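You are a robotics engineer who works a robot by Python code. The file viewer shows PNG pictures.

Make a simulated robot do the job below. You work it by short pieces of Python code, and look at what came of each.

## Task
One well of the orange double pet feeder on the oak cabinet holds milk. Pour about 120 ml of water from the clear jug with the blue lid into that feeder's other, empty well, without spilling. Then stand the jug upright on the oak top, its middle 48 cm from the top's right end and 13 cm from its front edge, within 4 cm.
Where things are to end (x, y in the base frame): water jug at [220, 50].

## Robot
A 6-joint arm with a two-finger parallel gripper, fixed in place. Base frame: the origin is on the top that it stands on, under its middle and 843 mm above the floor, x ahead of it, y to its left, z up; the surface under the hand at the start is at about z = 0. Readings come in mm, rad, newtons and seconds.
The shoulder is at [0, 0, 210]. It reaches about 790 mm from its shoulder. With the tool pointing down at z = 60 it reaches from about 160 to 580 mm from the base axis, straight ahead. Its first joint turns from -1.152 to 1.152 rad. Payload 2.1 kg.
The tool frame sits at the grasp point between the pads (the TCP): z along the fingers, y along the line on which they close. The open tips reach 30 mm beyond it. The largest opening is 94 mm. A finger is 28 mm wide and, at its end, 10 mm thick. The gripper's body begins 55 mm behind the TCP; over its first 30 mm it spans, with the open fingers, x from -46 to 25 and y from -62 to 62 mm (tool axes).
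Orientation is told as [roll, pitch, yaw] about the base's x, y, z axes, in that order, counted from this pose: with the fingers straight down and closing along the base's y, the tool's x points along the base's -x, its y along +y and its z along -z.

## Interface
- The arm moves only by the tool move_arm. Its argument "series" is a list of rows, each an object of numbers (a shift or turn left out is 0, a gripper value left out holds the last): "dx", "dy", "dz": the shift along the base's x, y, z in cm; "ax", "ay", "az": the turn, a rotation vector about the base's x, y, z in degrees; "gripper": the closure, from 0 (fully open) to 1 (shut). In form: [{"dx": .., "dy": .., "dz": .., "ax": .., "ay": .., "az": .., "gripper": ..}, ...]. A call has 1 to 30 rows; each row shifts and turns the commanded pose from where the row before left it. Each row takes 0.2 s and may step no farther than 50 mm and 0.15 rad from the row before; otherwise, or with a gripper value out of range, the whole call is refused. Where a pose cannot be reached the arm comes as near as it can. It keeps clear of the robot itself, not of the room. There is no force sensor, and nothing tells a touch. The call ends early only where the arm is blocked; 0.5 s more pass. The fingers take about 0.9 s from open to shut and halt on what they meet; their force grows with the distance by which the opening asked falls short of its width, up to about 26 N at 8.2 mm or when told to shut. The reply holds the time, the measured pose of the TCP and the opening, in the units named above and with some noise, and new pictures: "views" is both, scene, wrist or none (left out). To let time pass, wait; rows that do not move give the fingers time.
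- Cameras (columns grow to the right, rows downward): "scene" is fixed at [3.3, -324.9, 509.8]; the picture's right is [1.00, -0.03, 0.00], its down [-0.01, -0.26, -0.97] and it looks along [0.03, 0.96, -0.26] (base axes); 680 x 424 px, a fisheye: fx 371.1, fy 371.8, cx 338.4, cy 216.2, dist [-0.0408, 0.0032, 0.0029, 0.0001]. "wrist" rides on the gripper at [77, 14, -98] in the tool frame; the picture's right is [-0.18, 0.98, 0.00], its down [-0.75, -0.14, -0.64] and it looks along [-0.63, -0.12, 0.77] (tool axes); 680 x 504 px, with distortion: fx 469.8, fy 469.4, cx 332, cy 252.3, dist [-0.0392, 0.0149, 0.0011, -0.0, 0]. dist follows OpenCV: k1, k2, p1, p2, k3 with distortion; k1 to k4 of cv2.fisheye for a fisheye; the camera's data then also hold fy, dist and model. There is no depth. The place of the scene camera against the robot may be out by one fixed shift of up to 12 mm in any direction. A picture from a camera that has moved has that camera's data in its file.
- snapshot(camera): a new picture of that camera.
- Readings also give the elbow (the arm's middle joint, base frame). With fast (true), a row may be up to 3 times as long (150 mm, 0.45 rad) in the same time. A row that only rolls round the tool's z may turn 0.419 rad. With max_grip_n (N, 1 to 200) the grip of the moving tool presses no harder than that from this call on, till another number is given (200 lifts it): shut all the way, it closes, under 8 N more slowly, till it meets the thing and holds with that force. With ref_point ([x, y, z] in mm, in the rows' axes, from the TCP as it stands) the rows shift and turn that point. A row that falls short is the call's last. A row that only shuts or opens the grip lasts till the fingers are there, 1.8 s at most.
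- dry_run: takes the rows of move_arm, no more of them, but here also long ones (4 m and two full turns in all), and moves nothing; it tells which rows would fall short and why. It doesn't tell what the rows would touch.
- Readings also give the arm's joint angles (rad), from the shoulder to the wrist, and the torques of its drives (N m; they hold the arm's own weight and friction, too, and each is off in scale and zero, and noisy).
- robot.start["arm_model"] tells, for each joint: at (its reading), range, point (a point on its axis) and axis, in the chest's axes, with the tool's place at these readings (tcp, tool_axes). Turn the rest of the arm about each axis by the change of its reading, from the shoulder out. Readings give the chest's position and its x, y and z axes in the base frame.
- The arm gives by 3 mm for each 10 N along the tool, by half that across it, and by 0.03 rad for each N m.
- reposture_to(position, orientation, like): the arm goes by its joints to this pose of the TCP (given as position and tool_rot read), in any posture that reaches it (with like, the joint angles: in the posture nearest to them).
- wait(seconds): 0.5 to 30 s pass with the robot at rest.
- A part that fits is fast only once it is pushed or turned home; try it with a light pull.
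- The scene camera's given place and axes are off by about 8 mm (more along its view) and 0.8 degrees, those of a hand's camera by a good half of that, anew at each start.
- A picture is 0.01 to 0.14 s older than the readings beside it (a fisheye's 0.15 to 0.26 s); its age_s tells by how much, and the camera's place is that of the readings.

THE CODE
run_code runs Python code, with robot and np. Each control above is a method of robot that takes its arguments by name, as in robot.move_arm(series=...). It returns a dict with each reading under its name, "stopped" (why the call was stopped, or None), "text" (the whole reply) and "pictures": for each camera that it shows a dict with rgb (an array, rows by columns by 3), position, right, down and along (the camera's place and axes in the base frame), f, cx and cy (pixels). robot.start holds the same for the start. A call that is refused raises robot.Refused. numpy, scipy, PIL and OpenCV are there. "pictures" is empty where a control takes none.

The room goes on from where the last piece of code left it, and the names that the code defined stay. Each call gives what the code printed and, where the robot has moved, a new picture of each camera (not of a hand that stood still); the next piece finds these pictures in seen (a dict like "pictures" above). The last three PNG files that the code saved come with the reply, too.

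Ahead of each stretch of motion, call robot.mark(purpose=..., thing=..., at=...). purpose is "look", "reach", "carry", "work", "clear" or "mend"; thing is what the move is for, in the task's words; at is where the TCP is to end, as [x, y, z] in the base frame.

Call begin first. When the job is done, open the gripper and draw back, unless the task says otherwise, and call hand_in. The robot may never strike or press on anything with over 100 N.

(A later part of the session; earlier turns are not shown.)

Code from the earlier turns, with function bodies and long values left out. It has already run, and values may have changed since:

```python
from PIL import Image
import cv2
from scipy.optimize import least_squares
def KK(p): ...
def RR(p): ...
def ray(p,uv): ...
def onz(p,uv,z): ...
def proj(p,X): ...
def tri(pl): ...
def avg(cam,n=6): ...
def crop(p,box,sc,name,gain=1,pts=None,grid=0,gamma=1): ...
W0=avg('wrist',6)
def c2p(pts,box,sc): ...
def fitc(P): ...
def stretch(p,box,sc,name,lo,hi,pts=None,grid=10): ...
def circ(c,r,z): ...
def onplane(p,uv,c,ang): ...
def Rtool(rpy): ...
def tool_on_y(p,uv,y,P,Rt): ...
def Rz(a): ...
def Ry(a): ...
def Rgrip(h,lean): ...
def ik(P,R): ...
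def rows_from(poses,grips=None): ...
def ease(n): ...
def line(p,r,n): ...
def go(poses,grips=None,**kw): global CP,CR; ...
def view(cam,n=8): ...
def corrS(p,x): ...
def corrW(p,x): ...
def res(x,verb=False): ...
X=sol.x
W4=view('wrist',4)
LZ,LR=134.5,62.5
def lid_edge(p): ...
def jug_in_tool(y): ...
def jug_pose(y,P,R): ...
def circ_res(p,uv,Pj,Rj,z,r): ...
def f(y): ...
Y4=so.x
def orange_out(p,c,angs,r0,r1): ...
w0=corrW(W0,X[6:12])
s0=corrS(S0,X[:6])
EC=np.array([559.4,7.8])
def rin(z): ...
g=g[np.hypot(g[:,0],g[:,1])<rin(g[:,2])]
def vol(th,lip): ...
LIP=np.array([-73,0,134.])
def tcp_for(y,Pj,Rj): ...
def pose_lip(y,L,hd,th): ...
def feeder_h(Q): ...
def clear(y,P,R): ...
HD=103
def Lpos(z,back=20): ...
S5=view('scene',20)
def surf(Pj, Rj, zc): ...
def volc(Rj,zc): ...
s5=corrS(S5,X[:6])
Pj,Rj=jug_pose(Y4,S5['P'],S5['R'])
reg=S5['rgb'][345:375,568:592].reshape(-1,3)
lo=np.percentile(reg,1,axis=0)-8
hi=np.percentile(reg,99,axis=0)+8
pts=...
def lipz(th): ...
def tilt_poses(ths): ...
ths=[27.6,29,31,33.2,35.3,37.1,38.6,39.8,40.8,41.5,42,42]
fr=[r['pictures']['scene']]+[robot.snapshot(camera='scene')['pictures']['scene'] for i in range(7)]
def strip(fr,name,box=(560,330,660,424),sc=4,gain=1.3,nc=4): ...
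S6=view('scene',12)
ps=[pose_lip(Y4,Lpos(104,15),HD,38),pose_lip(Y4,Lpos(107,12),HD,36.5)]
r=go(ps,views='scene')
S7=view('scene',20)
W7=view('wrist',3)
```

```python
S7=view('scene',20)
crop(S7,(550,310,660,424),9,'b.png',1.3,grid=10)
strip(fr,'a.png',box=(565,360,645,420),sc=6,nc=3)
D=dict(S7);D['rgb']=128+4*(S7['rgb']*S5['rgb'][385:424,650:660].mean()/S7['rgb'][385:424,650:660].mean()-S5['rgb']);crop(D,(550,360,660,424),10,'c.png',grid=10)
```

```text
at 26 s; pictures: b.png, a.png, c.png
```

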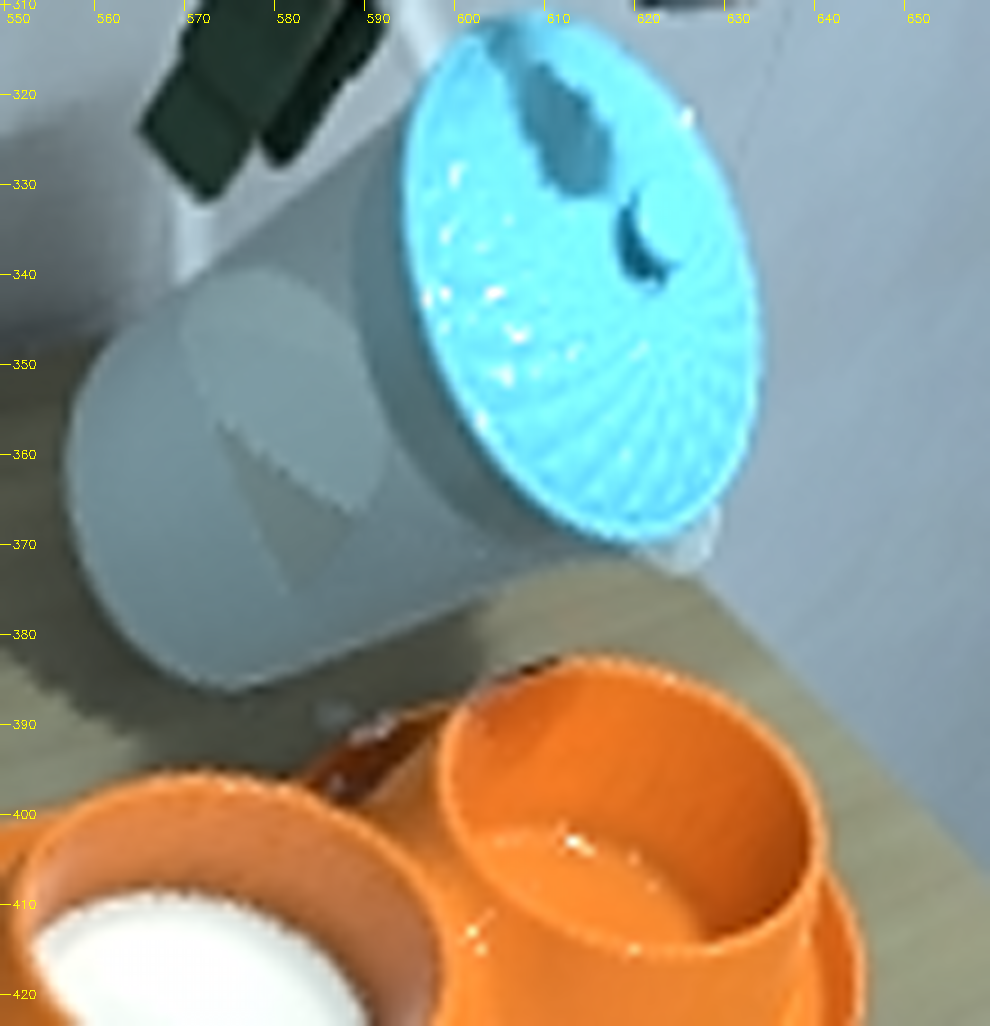

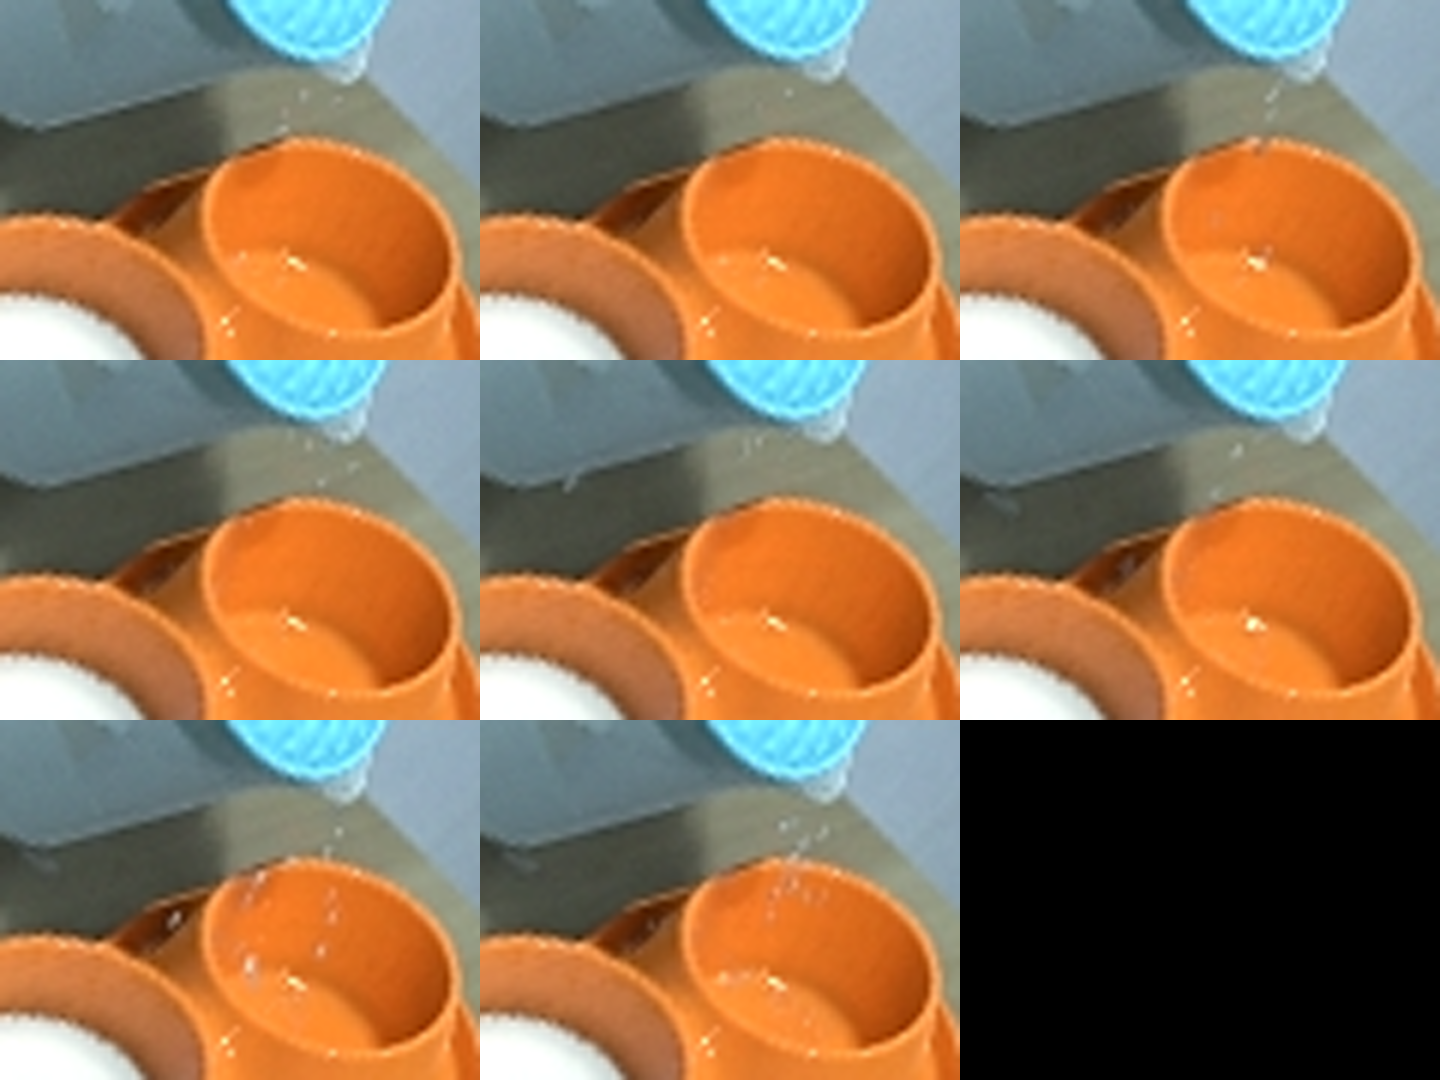

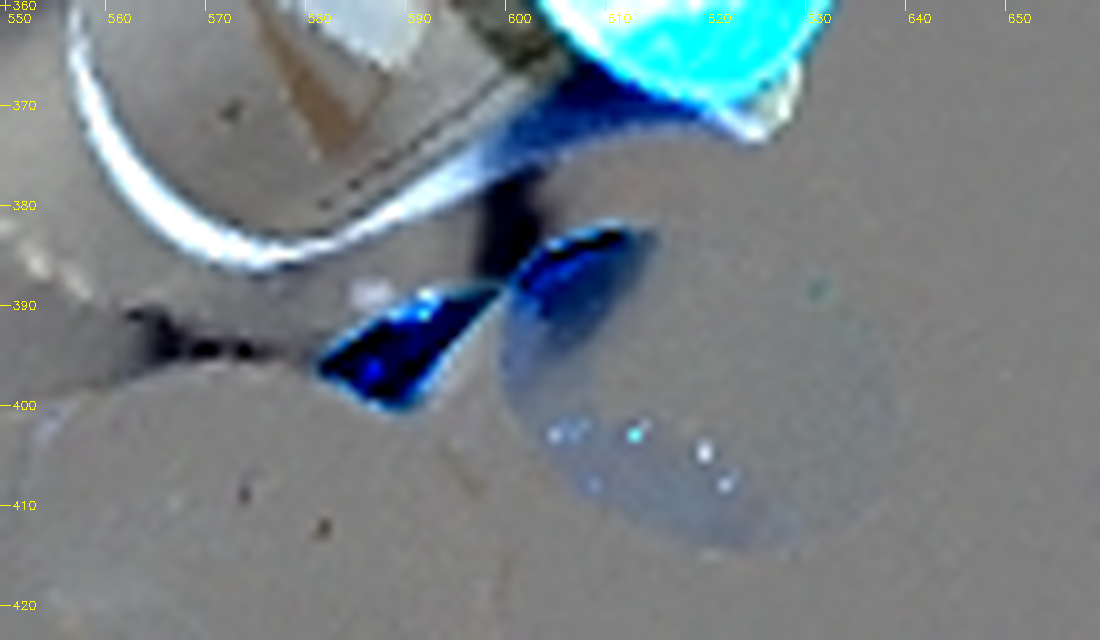

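```python
def level_profile(S,y,zs,a0=None):
    s=corrS(S,X[:6]);Pj,Rj=jug_pose(y,S['P'],S['R']);n=Rj[2]
    o=(s['position']-Pj)@Rj;ac=np.arctan2(o[1],o[0])
    A=ac+np.radians(np.linspace(-38,-2,25)) if a0 is None else ac+np.radians(a0)
    lum=S['rgb'].mean(2).astype(np.float32);out=[]
    for zc in zs:
        z=np.full_like(A,zc)
        for k in range(6): r=rin(z);z=zc-(n[0]*r*np.cos(A)+n[1]*r*np.sin(A))/n[2]
        uv=proj(s,Pj+np.c_[r*np.cos(A),r*np.sin(A),z]@Rj.T).astype(np.float32)
        out.append(cv2.remap(lum,uv[None,:,0],uv[None,:,1],cv2.INTER_CUBIC)[0])
    return np.array(out)
def gauge(S,y=None,lo=50,hi=88,a0=None):
    y=Y4 if y is None else y
    zs=np.arange(lo,hi,.25);p=level_profile(S,y,zs,a0).mean(1)
    from scipy.ndimage import gaussian_filter1d as gf
    d=gf(p,4,order=1);i=np.argmax(d);Rj=jug_pose(y,S['P'],S['R'])[1]
    return zs[i],round(volc(Rj,zs[i]),1),round(np.degrees(np.arccos(Rj[2,2])),2)
ims=[]
for S in(S5,S6,S7):
    print(gauge(S))
    p=level_profile(S,Y4,np.arange(100,45,-.25),np.linspace(-80,60,141));ims.append(np.clip((p-np.median(p))*8+128,0,255))
Image.fromarray(cv2.resize(np.hstack(ims).astype(np.uint8),None,fx=3,fy=3)).save('a.png')
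for S,nm in((S7,'b.png'),):
    s=corrS(S,X[:6]);Pj,Rj=jug_pose(Y4,S['P'],S['R']);stretch(S,(550,305,640,395),12,nm,lo-8,hi-4,np.vstack([proj(s,surf(Pj,Rj,gauge(S)[0])),proj(s,Pj+circ((0,0),LR+.5,LZ+1)@Rj.T),proj(s,Pj+circ((0,0),50.9,2)@Rj.T)]),grid=5)
```

```text
(np.float64(76.25), np.float64(616.4), np.float64(27.15))
(np.float64(70.75), np.float64(575.8), np.float64(41.94))
(np.float64(72.25), np.float64(584.8), np.float64(36.56))
at 26 s; pictures: a.png, b.png
```

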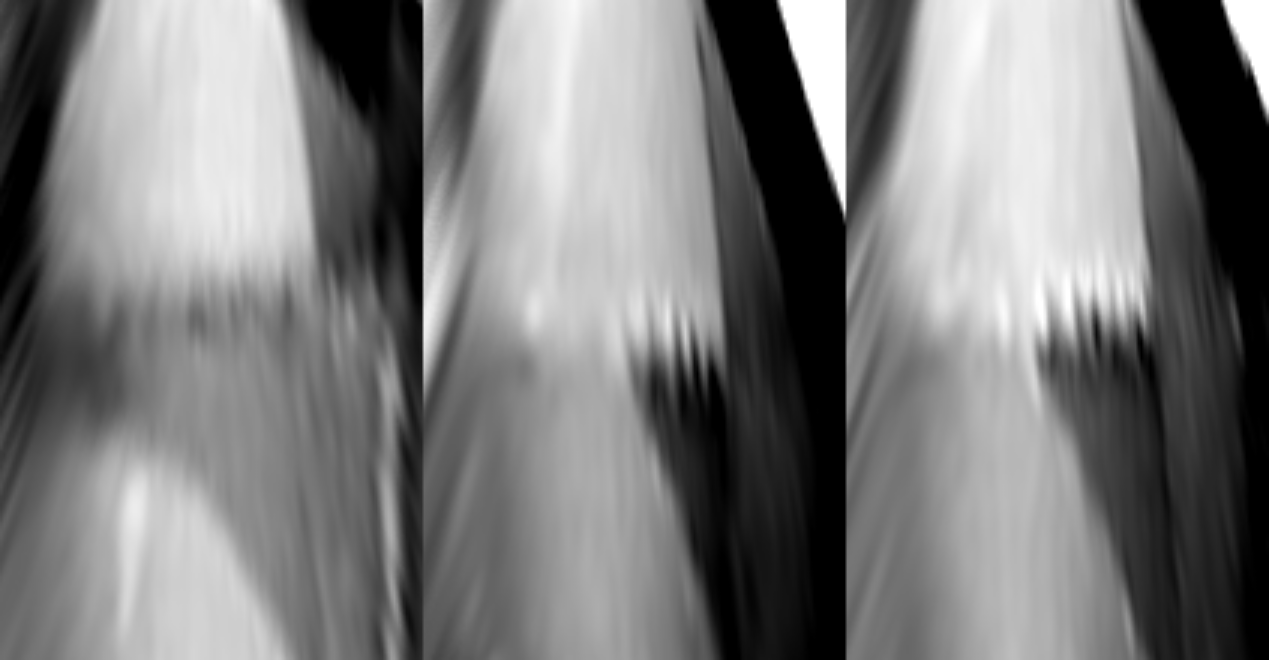

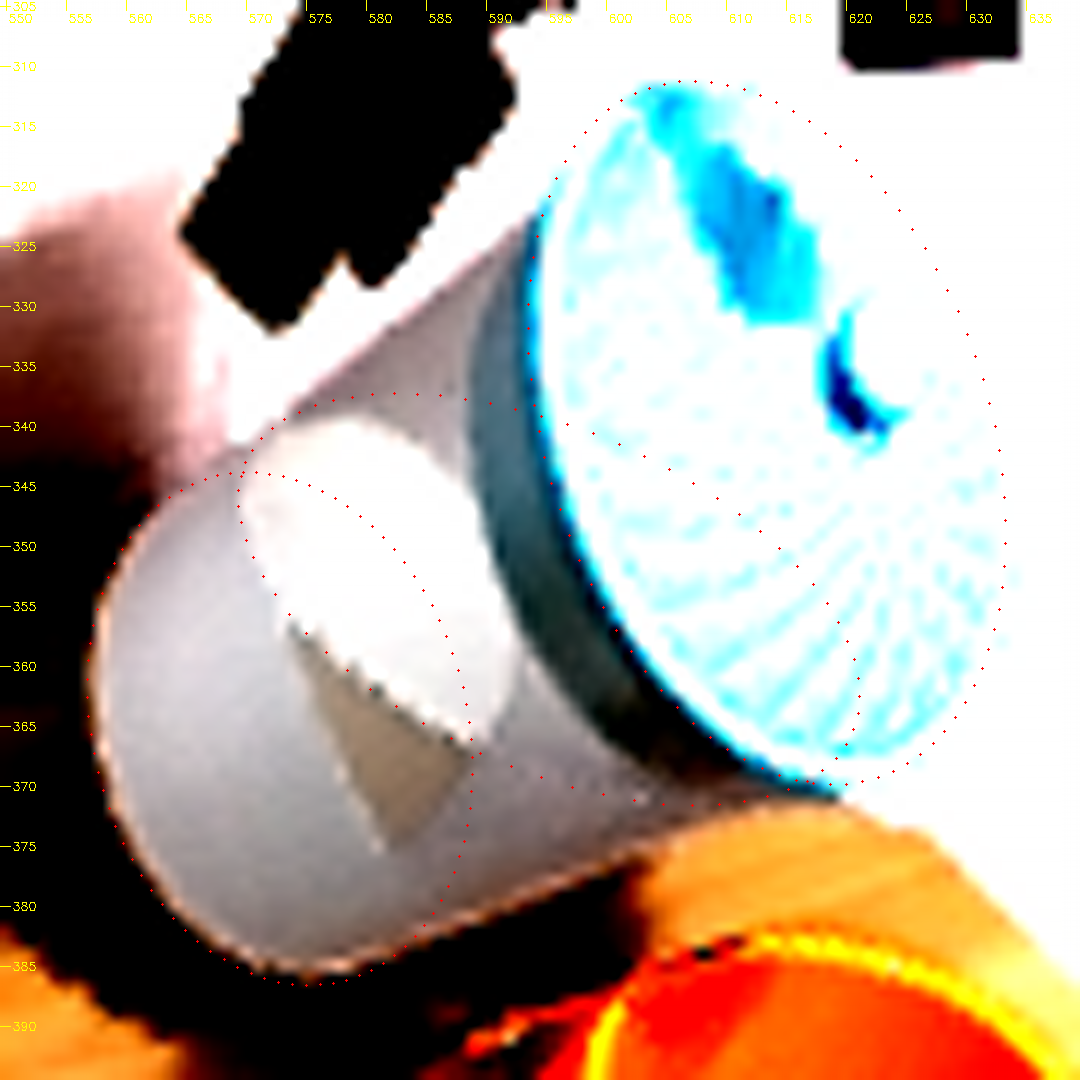

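```python
import time
def lz2(th): return np.interp(th,[34,36.5,42,46,50,54,58],[112,107,99,94,90,87,85])
def tp(ths,back=12): return [pose_lip(Y4,Lpos(lz2(th),back),HD,th) for th in ths]
up=tp([39,44,48,49.5,50]);dn=tp([45,39,36.5])
print([clear(Y4,*p)[0] for p in up],ik(*up[-1]))
robot.mark(purpose='work',thing='pour water from the jug into the empty well',at=[round(float(v)) for v in up[-1][0]])
r1=go(up,views='scene');r2=go(dn,views='scene')
fr2=[r1['pictures']['scene'],r2['pictures']['scene']]+[robot.snapshot(camera='scene')['pictures']['scene'] for i in range(2)]
print([f['age_s'] for f in fr2])
strip(fr2,'a.png',box=(550,335,660,424),sc=7,nc=2)
for i in range(8): robot.snapshot(camera='scene')
S8=view('scene',20);print(gauge(S8))
crop(S8,(550,310,660,424),9,'b.png',1.3,grid=10)
def diff(A,B,name,k=4):
    D=dict(A);D['rgb']=128+k*(A['rgb']*B['rgb'][385:424,650:660].mean()/A['rgb'][385:424,650:660].mean()-B['rgb']);crop(D,(550,360,660,424),10,name,grid=10)
diff(S8,S7,'c.png')
```

```text
[13, 15, 19, 20, 21] [-1.2000e-01  9.2000e-01  1.6300e+00  5.3000e-01  1.6200e+00 -1.6900e+00
  4.6859e+02]
t 27.7 stop None pos [521.7, 162.3, 177.2] err [-1.7  0.3  0.6] [-0.3  -0.11  0.15] w 21.1 q [-0.12, 0.92, 0.0, 1.63, 0.527, 1.62, -1.695] tau [0.37, -15.36, -0.78, -9.16, 0.77, -0.03, 0.09]
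t 28.9 stop None pos [519.8, 180.1, 158.5] err [0.  2.3 1.4] [ 0.31 -0.07  0.26] w 21.1 q [-0.225, 0.908, 0.0, 1.648, 0.305, 1.566, -1.607] tau [0.69, -15.36, -0.67, -9.14, 0.36, -0.04, 0.04]
[0.232, 0.234, 0.231, 0.242]
(np.float64(66.75), np.float64(534.9), np.float64(36.79))
at 31 s; pictures: scene, wrist, a.png, b.png, c.png
```

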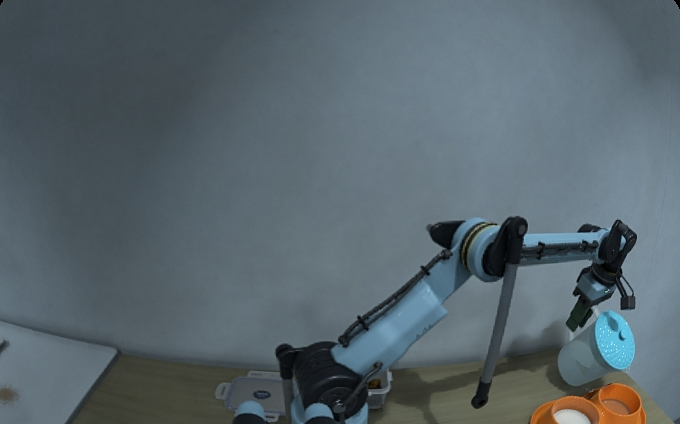

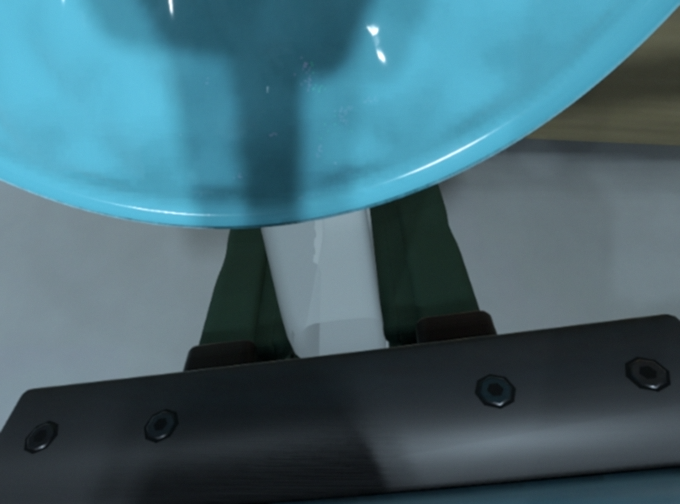

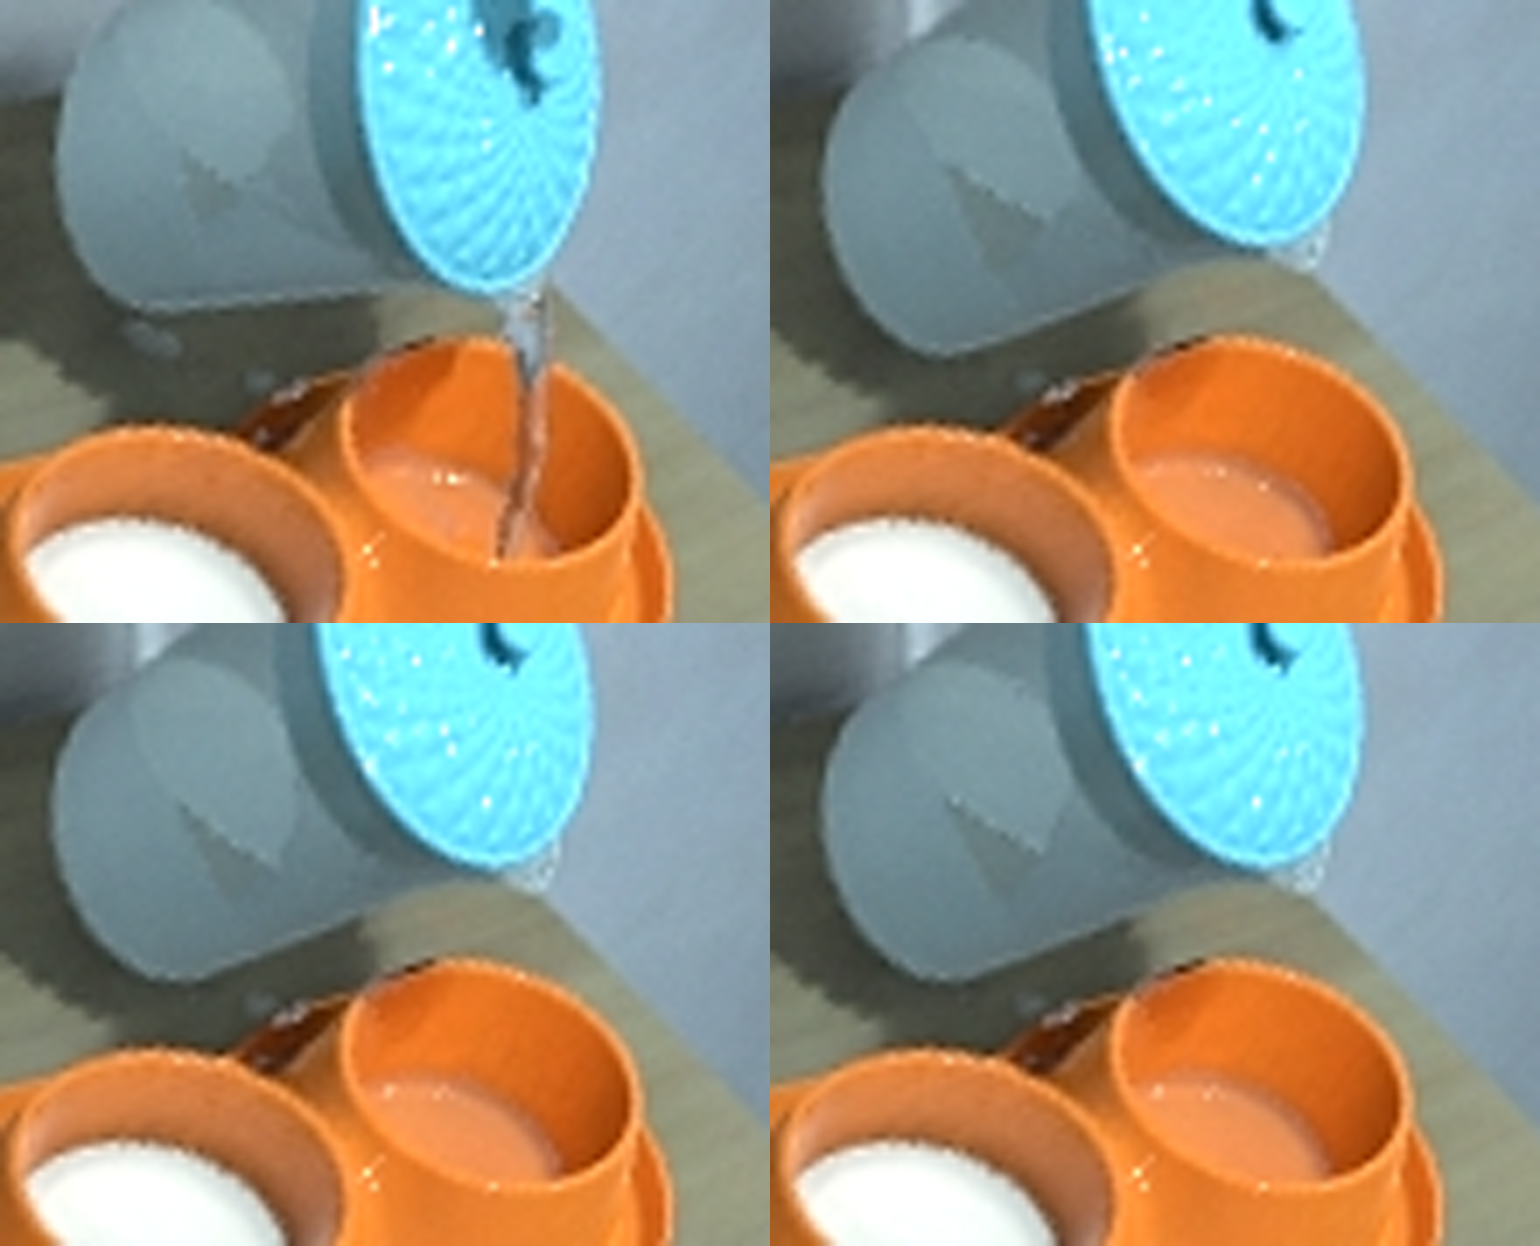

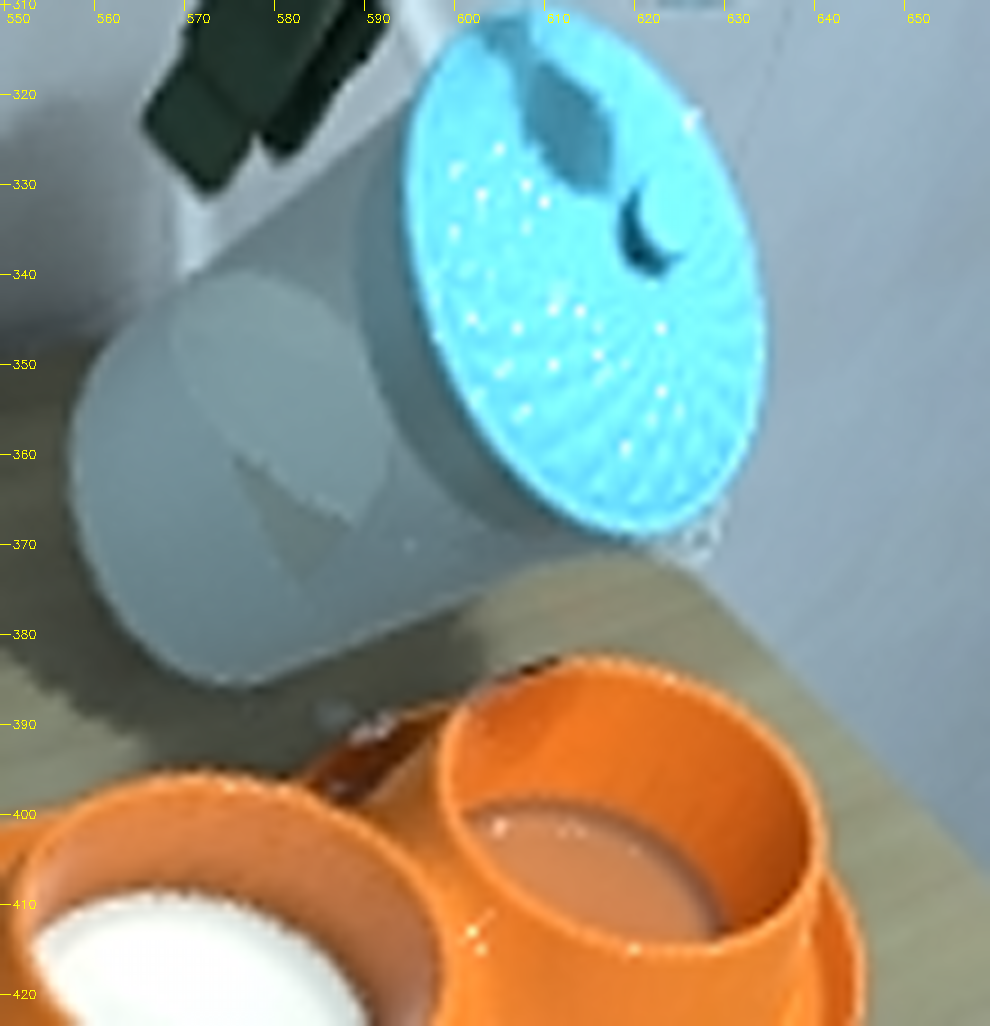

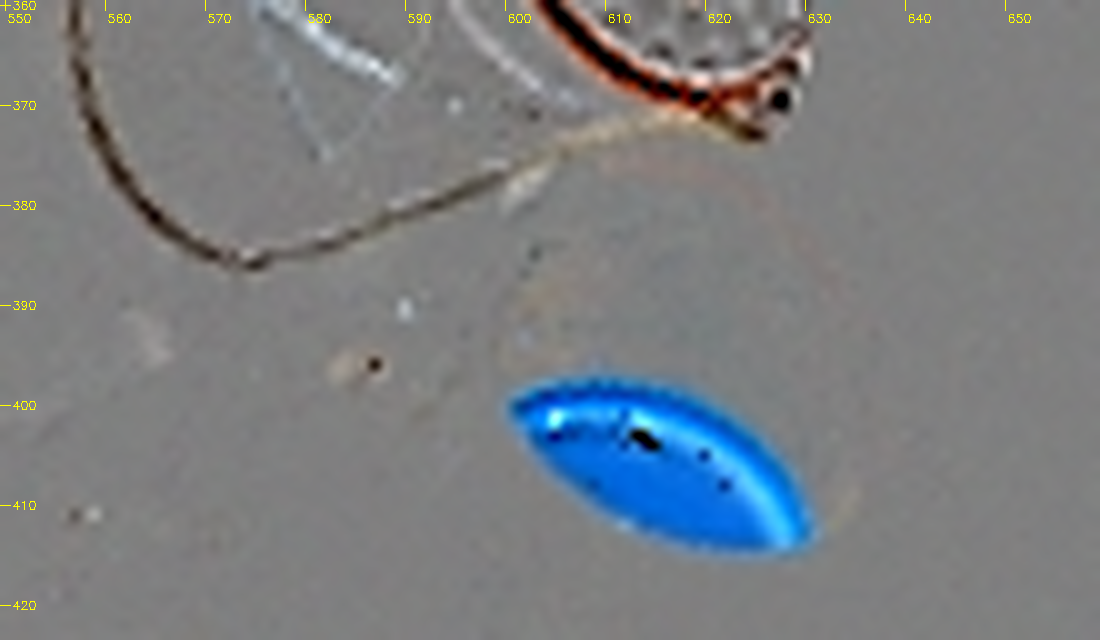

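```python
from scipy.ndimage import gaussian_filter1d as gf, map_coordinates as mc
def rw(z,r0=43.5): return r0+(49.6-r0)*(z-4)/44.5
def wvol(z,z0=3.5,r0=43.5): zz=np.linspace(z0,z,50);return np.trapezoid(np.pi*rw(zz,r0)**2,zz)/1000-2
def well_prof(S,ch,zs,angs,r0=43.5):
    s=corrS(S,X[:6]);out=[]
    for z in zs:
        uv=proj(s,np.c_[EC[0]+rw(z,r0)*np.cos(angs),EC[1]+rw(z,r0)*np.sin(angs),np.full_like(angs,z)]);out.append(mc(ch,[uv[:,1],uv[:,0]],order=1))
    return np.array(out)
def well_level(S,r0=43.5):
    ch=S['rgb'][...,2]/S['rgb'][...,0].clip(1);zs=np.arange(-4,40,.25);o=[]
    for a in(5,20,35,50,65):
        p=well_prof(S,ch,zs,np.radians(np.linspace(a-7,a+7,9)),r0).mean(1)-well_prof(S5,S5['rgb'][...,2]/S5['rgb'][...,0].clip(1),zs,np.radians(np.linspace(a-7,a+7,9)),r0).mean(1)
        o.append(zs[np.argmin(gf(p,4,order=1))])
    return o,round(wvol(np.mean(o),3.5,r0))
print(well_level(S7),well_level(S8),well_level(S8,42),well_level(S8,45))
# milk well for the wall's shape: milk edge in wrist and scene pictures
mw=c2p([(222,400),(232,475),(270,550),(340,605),(440,627),(530,608),(600,550),(624,490)],(130,40),4)
ms=c2p([(275,672),(320,643),(385,633),(450,645),(510,680),(555,730)],(520,330),8)
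for z in(14,18,22,26):print(z,fitc(onz(w0,mw,z)).tolist(),np.round(np.linalg.norm(onz(w0,mw,z)[:,:2]-[439.2,10],axis=1),1),np.round(np.linalg.norm(onz(s0,ms,z)[:,:2]-[439.2,10],axis=1),1))
# refine the jug's image shift from its lid outline
def shift_fit(S):
    s=corrS(S,X[:6]);Pj,Rj=jug_pose(Y4,S['P'],S['R']);a=S['rgb'];ch=a[...,2]-a[...,0]
    c=proj(s,Pj+Rj@[0,0,LZ+1])[0];uv=proj(s,Pj+circ((0,0),LR+.5,LZ+1)@Rj.T)[:-1]
    tn=np.roll(uv,-1,0)-np.roll(uv,1,0);nn=np.c_[tn[:,1],-tn[:,0]];nn/=np.linalg.norm(nn,axis=1)[:,None];nn*=np.sign(((uv-c)*nn).sum(1))[:,None]
    k=np.arange(-3,3,.1);d=[]
    for p,n in zip(uv,nn):
        q=p+k[:,None]*n;d.append(k[np.argmin(gf(mc(ch,[q[:,1],q[:,0]],order=3),4,order=1))])
    so=least_squares(lambda x:nn@x[:2]+x[2]-d,np.zeros(3),loss='soft_l1',f_scale=.2);return so.x
def gauge2(S):
    x=shift_fit(S);Q=dict(S);Q['cx']=S['cx']+x[0];Q['cy']=S['cy']+x[1]
    return np.round(x,2).tolist(),[float(v) for v in gauge(Q)],[float(v) for v in gauge(Q,a0=np.linspace(-10,12,25))]
for S in(S5,S6,S7,S8):print(gauge2(S))
crop(S8,(590,375,650,424),18,'a.png',1.3,np.vstack([proj(s0,circ(EC,rw(z),z)) for z in(np.mean(well_level(S8)[0]),23.3,48.5)]),grid=5)
```

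```text
([np.float64(5.25), np.float64(6.75), np.float64(9.75), np.float64(3.25), np.float64(4.0)], 12) ([np.float64(10.75), np.float64(10.5), np.float64(10.5), np.float64(10.0), np.float64(9.5)], 39) ([np.float64(11.5), np.float64(11.25), np.float64(11.25), np.float64(11.0), np.float64(10.5)], 41) ([np.float64(9.75), np.float64(9.75), np.float64(9.5), np.float64(9.0), np.float64(8.25)], 35)
14 [443.9, 7.1, 44.7, 0.5] [45.4 46.5 49.5 50.9 49.7 47.9 45.9 44.4] [46.9 50.6 52.7 53.1 51.1 49.7]
18 [442.0, 8.4, 44.2, 0.5] [44.5 44.8 47.1 48.1 47.1 45.9 44.9 44.3] [44.8 47.1 48.2 48.1 46.4 46.1]
22 [440.1, 9.7, 43.8, 0.5] [43.8 43.2 44.7 45.4 44.5 43.9 44.  44.2] [43.2 43.8 43.7 43.1 41.8 42.7]
26 [438.2, 11.0, 43.3, 0.5] [43.1 41.6 42.3 42.6 41.8 42.  43.2 44.3] [42.1 40.9 39.3 38.1 37.2 39.5]
([0.3, -0.7, 0.07], [74.25, 597.9, 27.15], [74.75, 602.5, 27.15])
([0.54, 0.52, 0.02], [70.5, 573.5, 41.94], [70.75, 575.8, 41.94])
([0.69, -0.27, -0.03], [70.0, 564.3, 36.56], [71.5, 577.9, 36.56])
([1.28, 0.35, 0.03], [64.25, 512.4, 36.79], [63.75, 507.9, 36.79])
at 31 s; pictures: a.png
```

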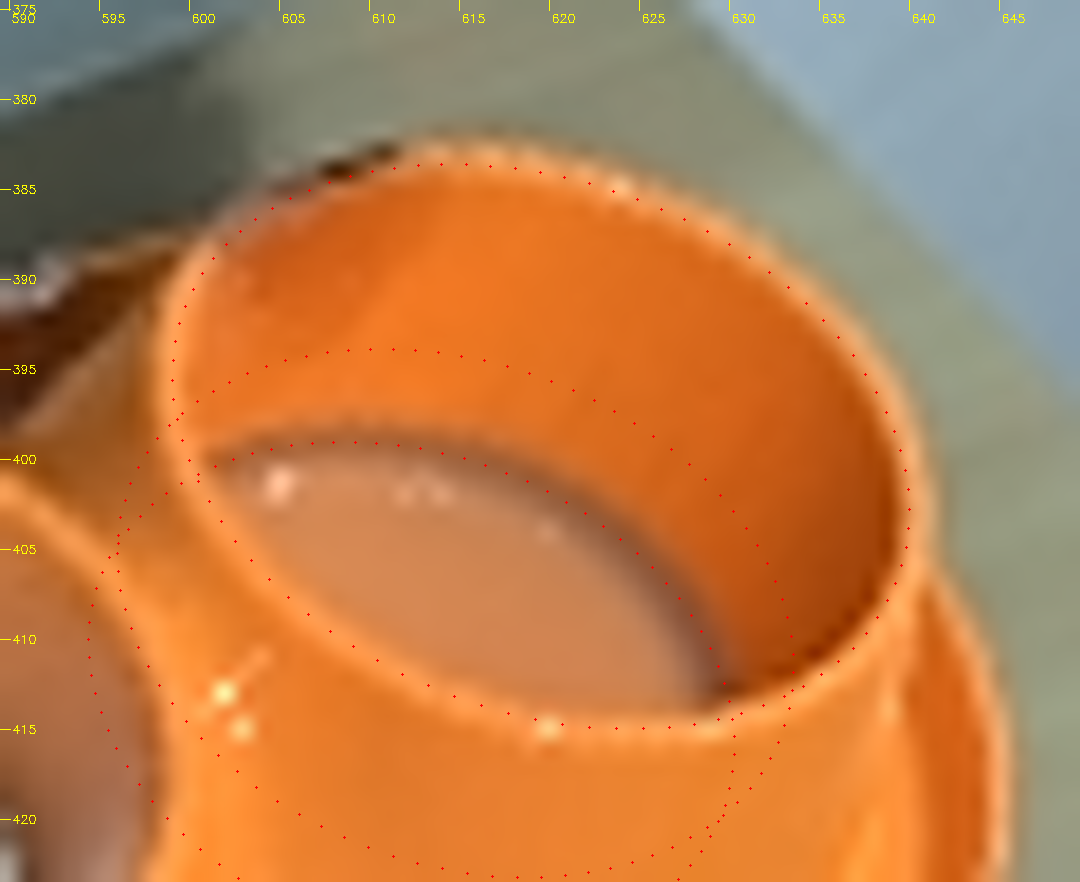

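```python
S8=view('scene',40)
def plot(curves,name,xs,W=1100,H=700,yr=None):
    im=np.full((H,W,3),255,np.uint8);lo_,hi_=yr
    for x in range(int(np.ceil(xs[0]/5))*5,int(xs[-1])+1,5):
        X_=int((x-xs[0])/(xs[-1]-xs[0])*(W-1));cv2.line(im,(X_,0),(X_,H),(220,220,220),1);cv2.putText(im,str(x),(X_+2,H-5),0,.45,(0,0,0),1)
    for y,c,w in curves:
        P=np.c_[(xs-xs[0])/(xs[-1]-xs[0])*(W-1),(H-1)*(1-(y-lo_)/(hi_-lo_))].astype(np.int32);cv2.polylines(im,[P],False,c,w,cv2.LINE_AA)
    Image.fromarray(im).save(name)
zs=np.arange(-20,60,.25);angs=np.radians(np.linspace(12,52,41));cur=[]
for S,w in((S5,1),(S7,2),(S8,3)):
    gn=S5['rgb'][385:424,650:660].mean()/S['rgb'][385:424,650:660].mean()
    for k,c in enumerate(((220,0,0),(0,160,0),(0,0,220))): cur.append((well_prof(S,S['rgb'][...,k]*gn,zs,angs,42).mean(1),c,w))
plot(cur,'a.png',zs,yr=(0,240))
cur=[]
for a0_,w in((-25,1),(0,2),(25,3)):
  angs=np.radians(np.linspace(a0_-8,a0_+8,17)-20)
  for k,c in enumerate(((220,0,0),(0,160,0),(0,0,220))):
    out=[]
    for z in zs:
        uv=proj(w0,np.c_[EC[0]+rw(z,42)*np.cos(angs),EC[1]+rw(z,42)*np.sin(angs),np.full_like(angs,z)]);out.append(mc(W0['rgb'][...,k],[uv[:,1],uv[:,0]],order=1).mean())
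    cur.append((np.array(out),c,w))
plot(cur,'b.png',zs,yr=(0,240))
print(gauge2(S8))
```

```text
([1.28, 0.35, 0.02], [64.25, 512.4, 36.79], [63.75, 507.9, 36.79])
at 31 s; pictures: a.png, b.png
```

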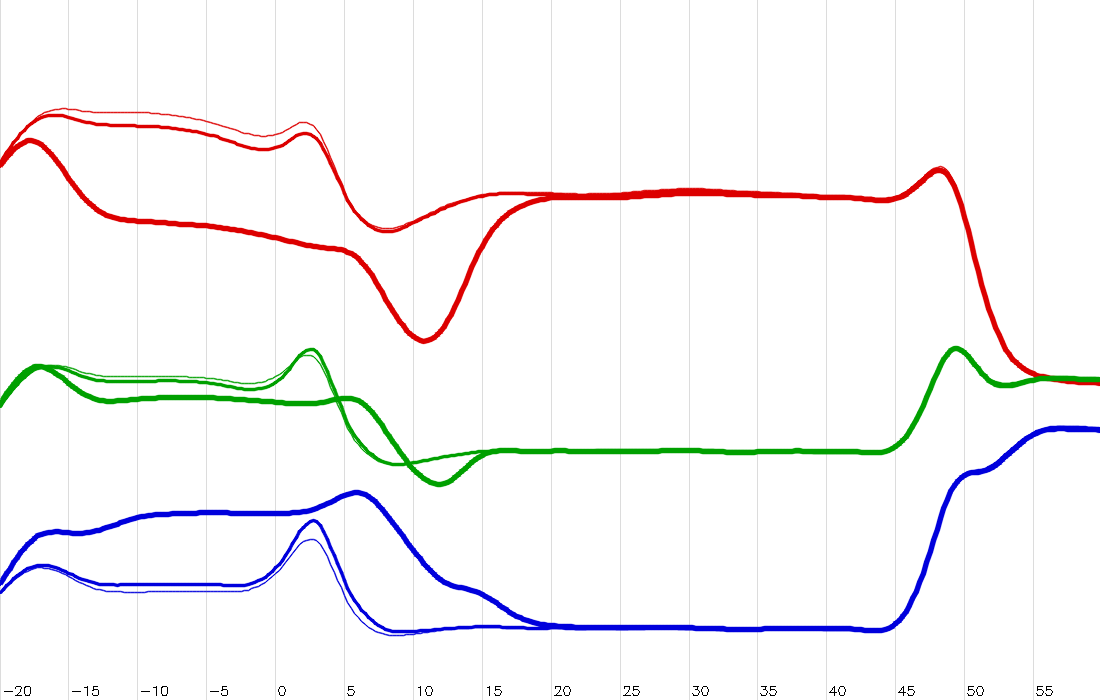

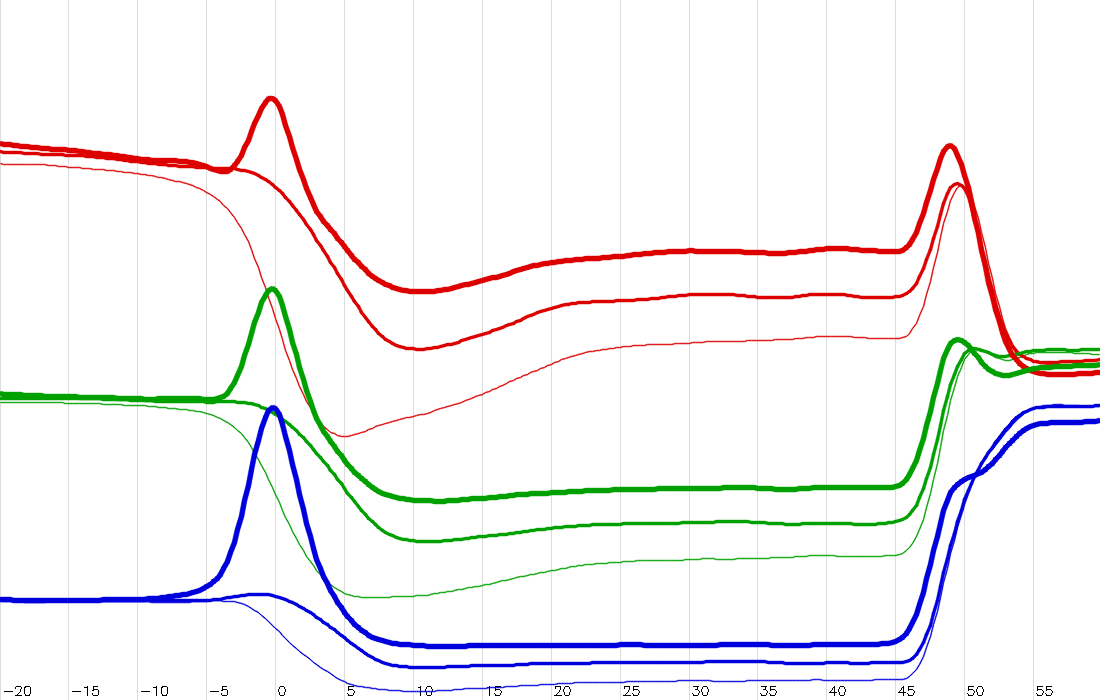

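```python
up=tp([40.5,46.5,50.8,52.4,53]);dn=tp([47.8,40.8,36.5])
print([clear(Y4,*p)[0] for p in up],ik(*up[-1]))
robot.mark(purpose='work',thing='pour water from the jug into the empty well',at=[round(float(v)) for v in up[-1][0]])
r1=go(up,views='scene');r2=go(dn,views='scene')
fr3=[r1['pictures']['scene'],r2['pictures']['scene']]
strip(fr3,'a.png',box=(550,335,660,424),sc=7,nc=2)
for i in range(14): robot.snapshot(camera='scene')
S9=view('scene',30);print(gauge(S9,lo=45,hi=75),gauge2(S9))
crop(S9,(550,310,660,424),9,'b.png',1.3,grid=10)
zs=np.arange(-20,60,.25);angs=np.radians(np.linspace(12,52,41));cur=[]
for S,w in((S5,1),(S8,2),(S9,3)):
    gn=S5['rgb'][385:424,650:660].mean()/S['rgb'][385:424,650:660].mean()
    for k,c in enumerate(((220,0,0),(0,160,0),(0,0,220))): cur.append((well_prof(S,S['rgb'][...,k]*gn,zs,angs,42).mean(1),c,w))
plot(cur,'c.png',zs,yr=(0,240))
```

```text
[14, 17, 22, 24, 25] [-9.000e-02  9.300e-01  1.630e+00  5.800e-01  1.640e+00 -1.710e+00
  4.701e+02]
t 31.9 stop None pos [525.0, 159.5, 182.6] err [0.5 2.1 0.7] [-0.06 -0.18  0.05] w 21.1 q [-0.096, 0.932, 0.0, 1.621, 0.581, 1.637, -1.71] tau [0.35, -15.2, -0.69, -9.37, 0.85, 0.02, 0.08]
t 33.2 stop None pos [521.0, 178.7, 158.1] err [1.2 0.9 1. ] [ 0.35 -0.   -0.07] w 21.1 q [-0.223, 0.908, 0.0, 1.648, 0.305, 1.566, -1.606] tau [0.01, -14.44, -0.73, -9.35, 0.36, -0.03, 0.1]
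(np.float64(58.5), np.float64(461.1), np.float64(36.84)) ([0.4, -0.21, -0.01], [57.0, 447.9, 36.84], [57.25, 450.1, 36.84])
at 35 s; pictures: scene, wrist, a.png, b.png, c.png
```

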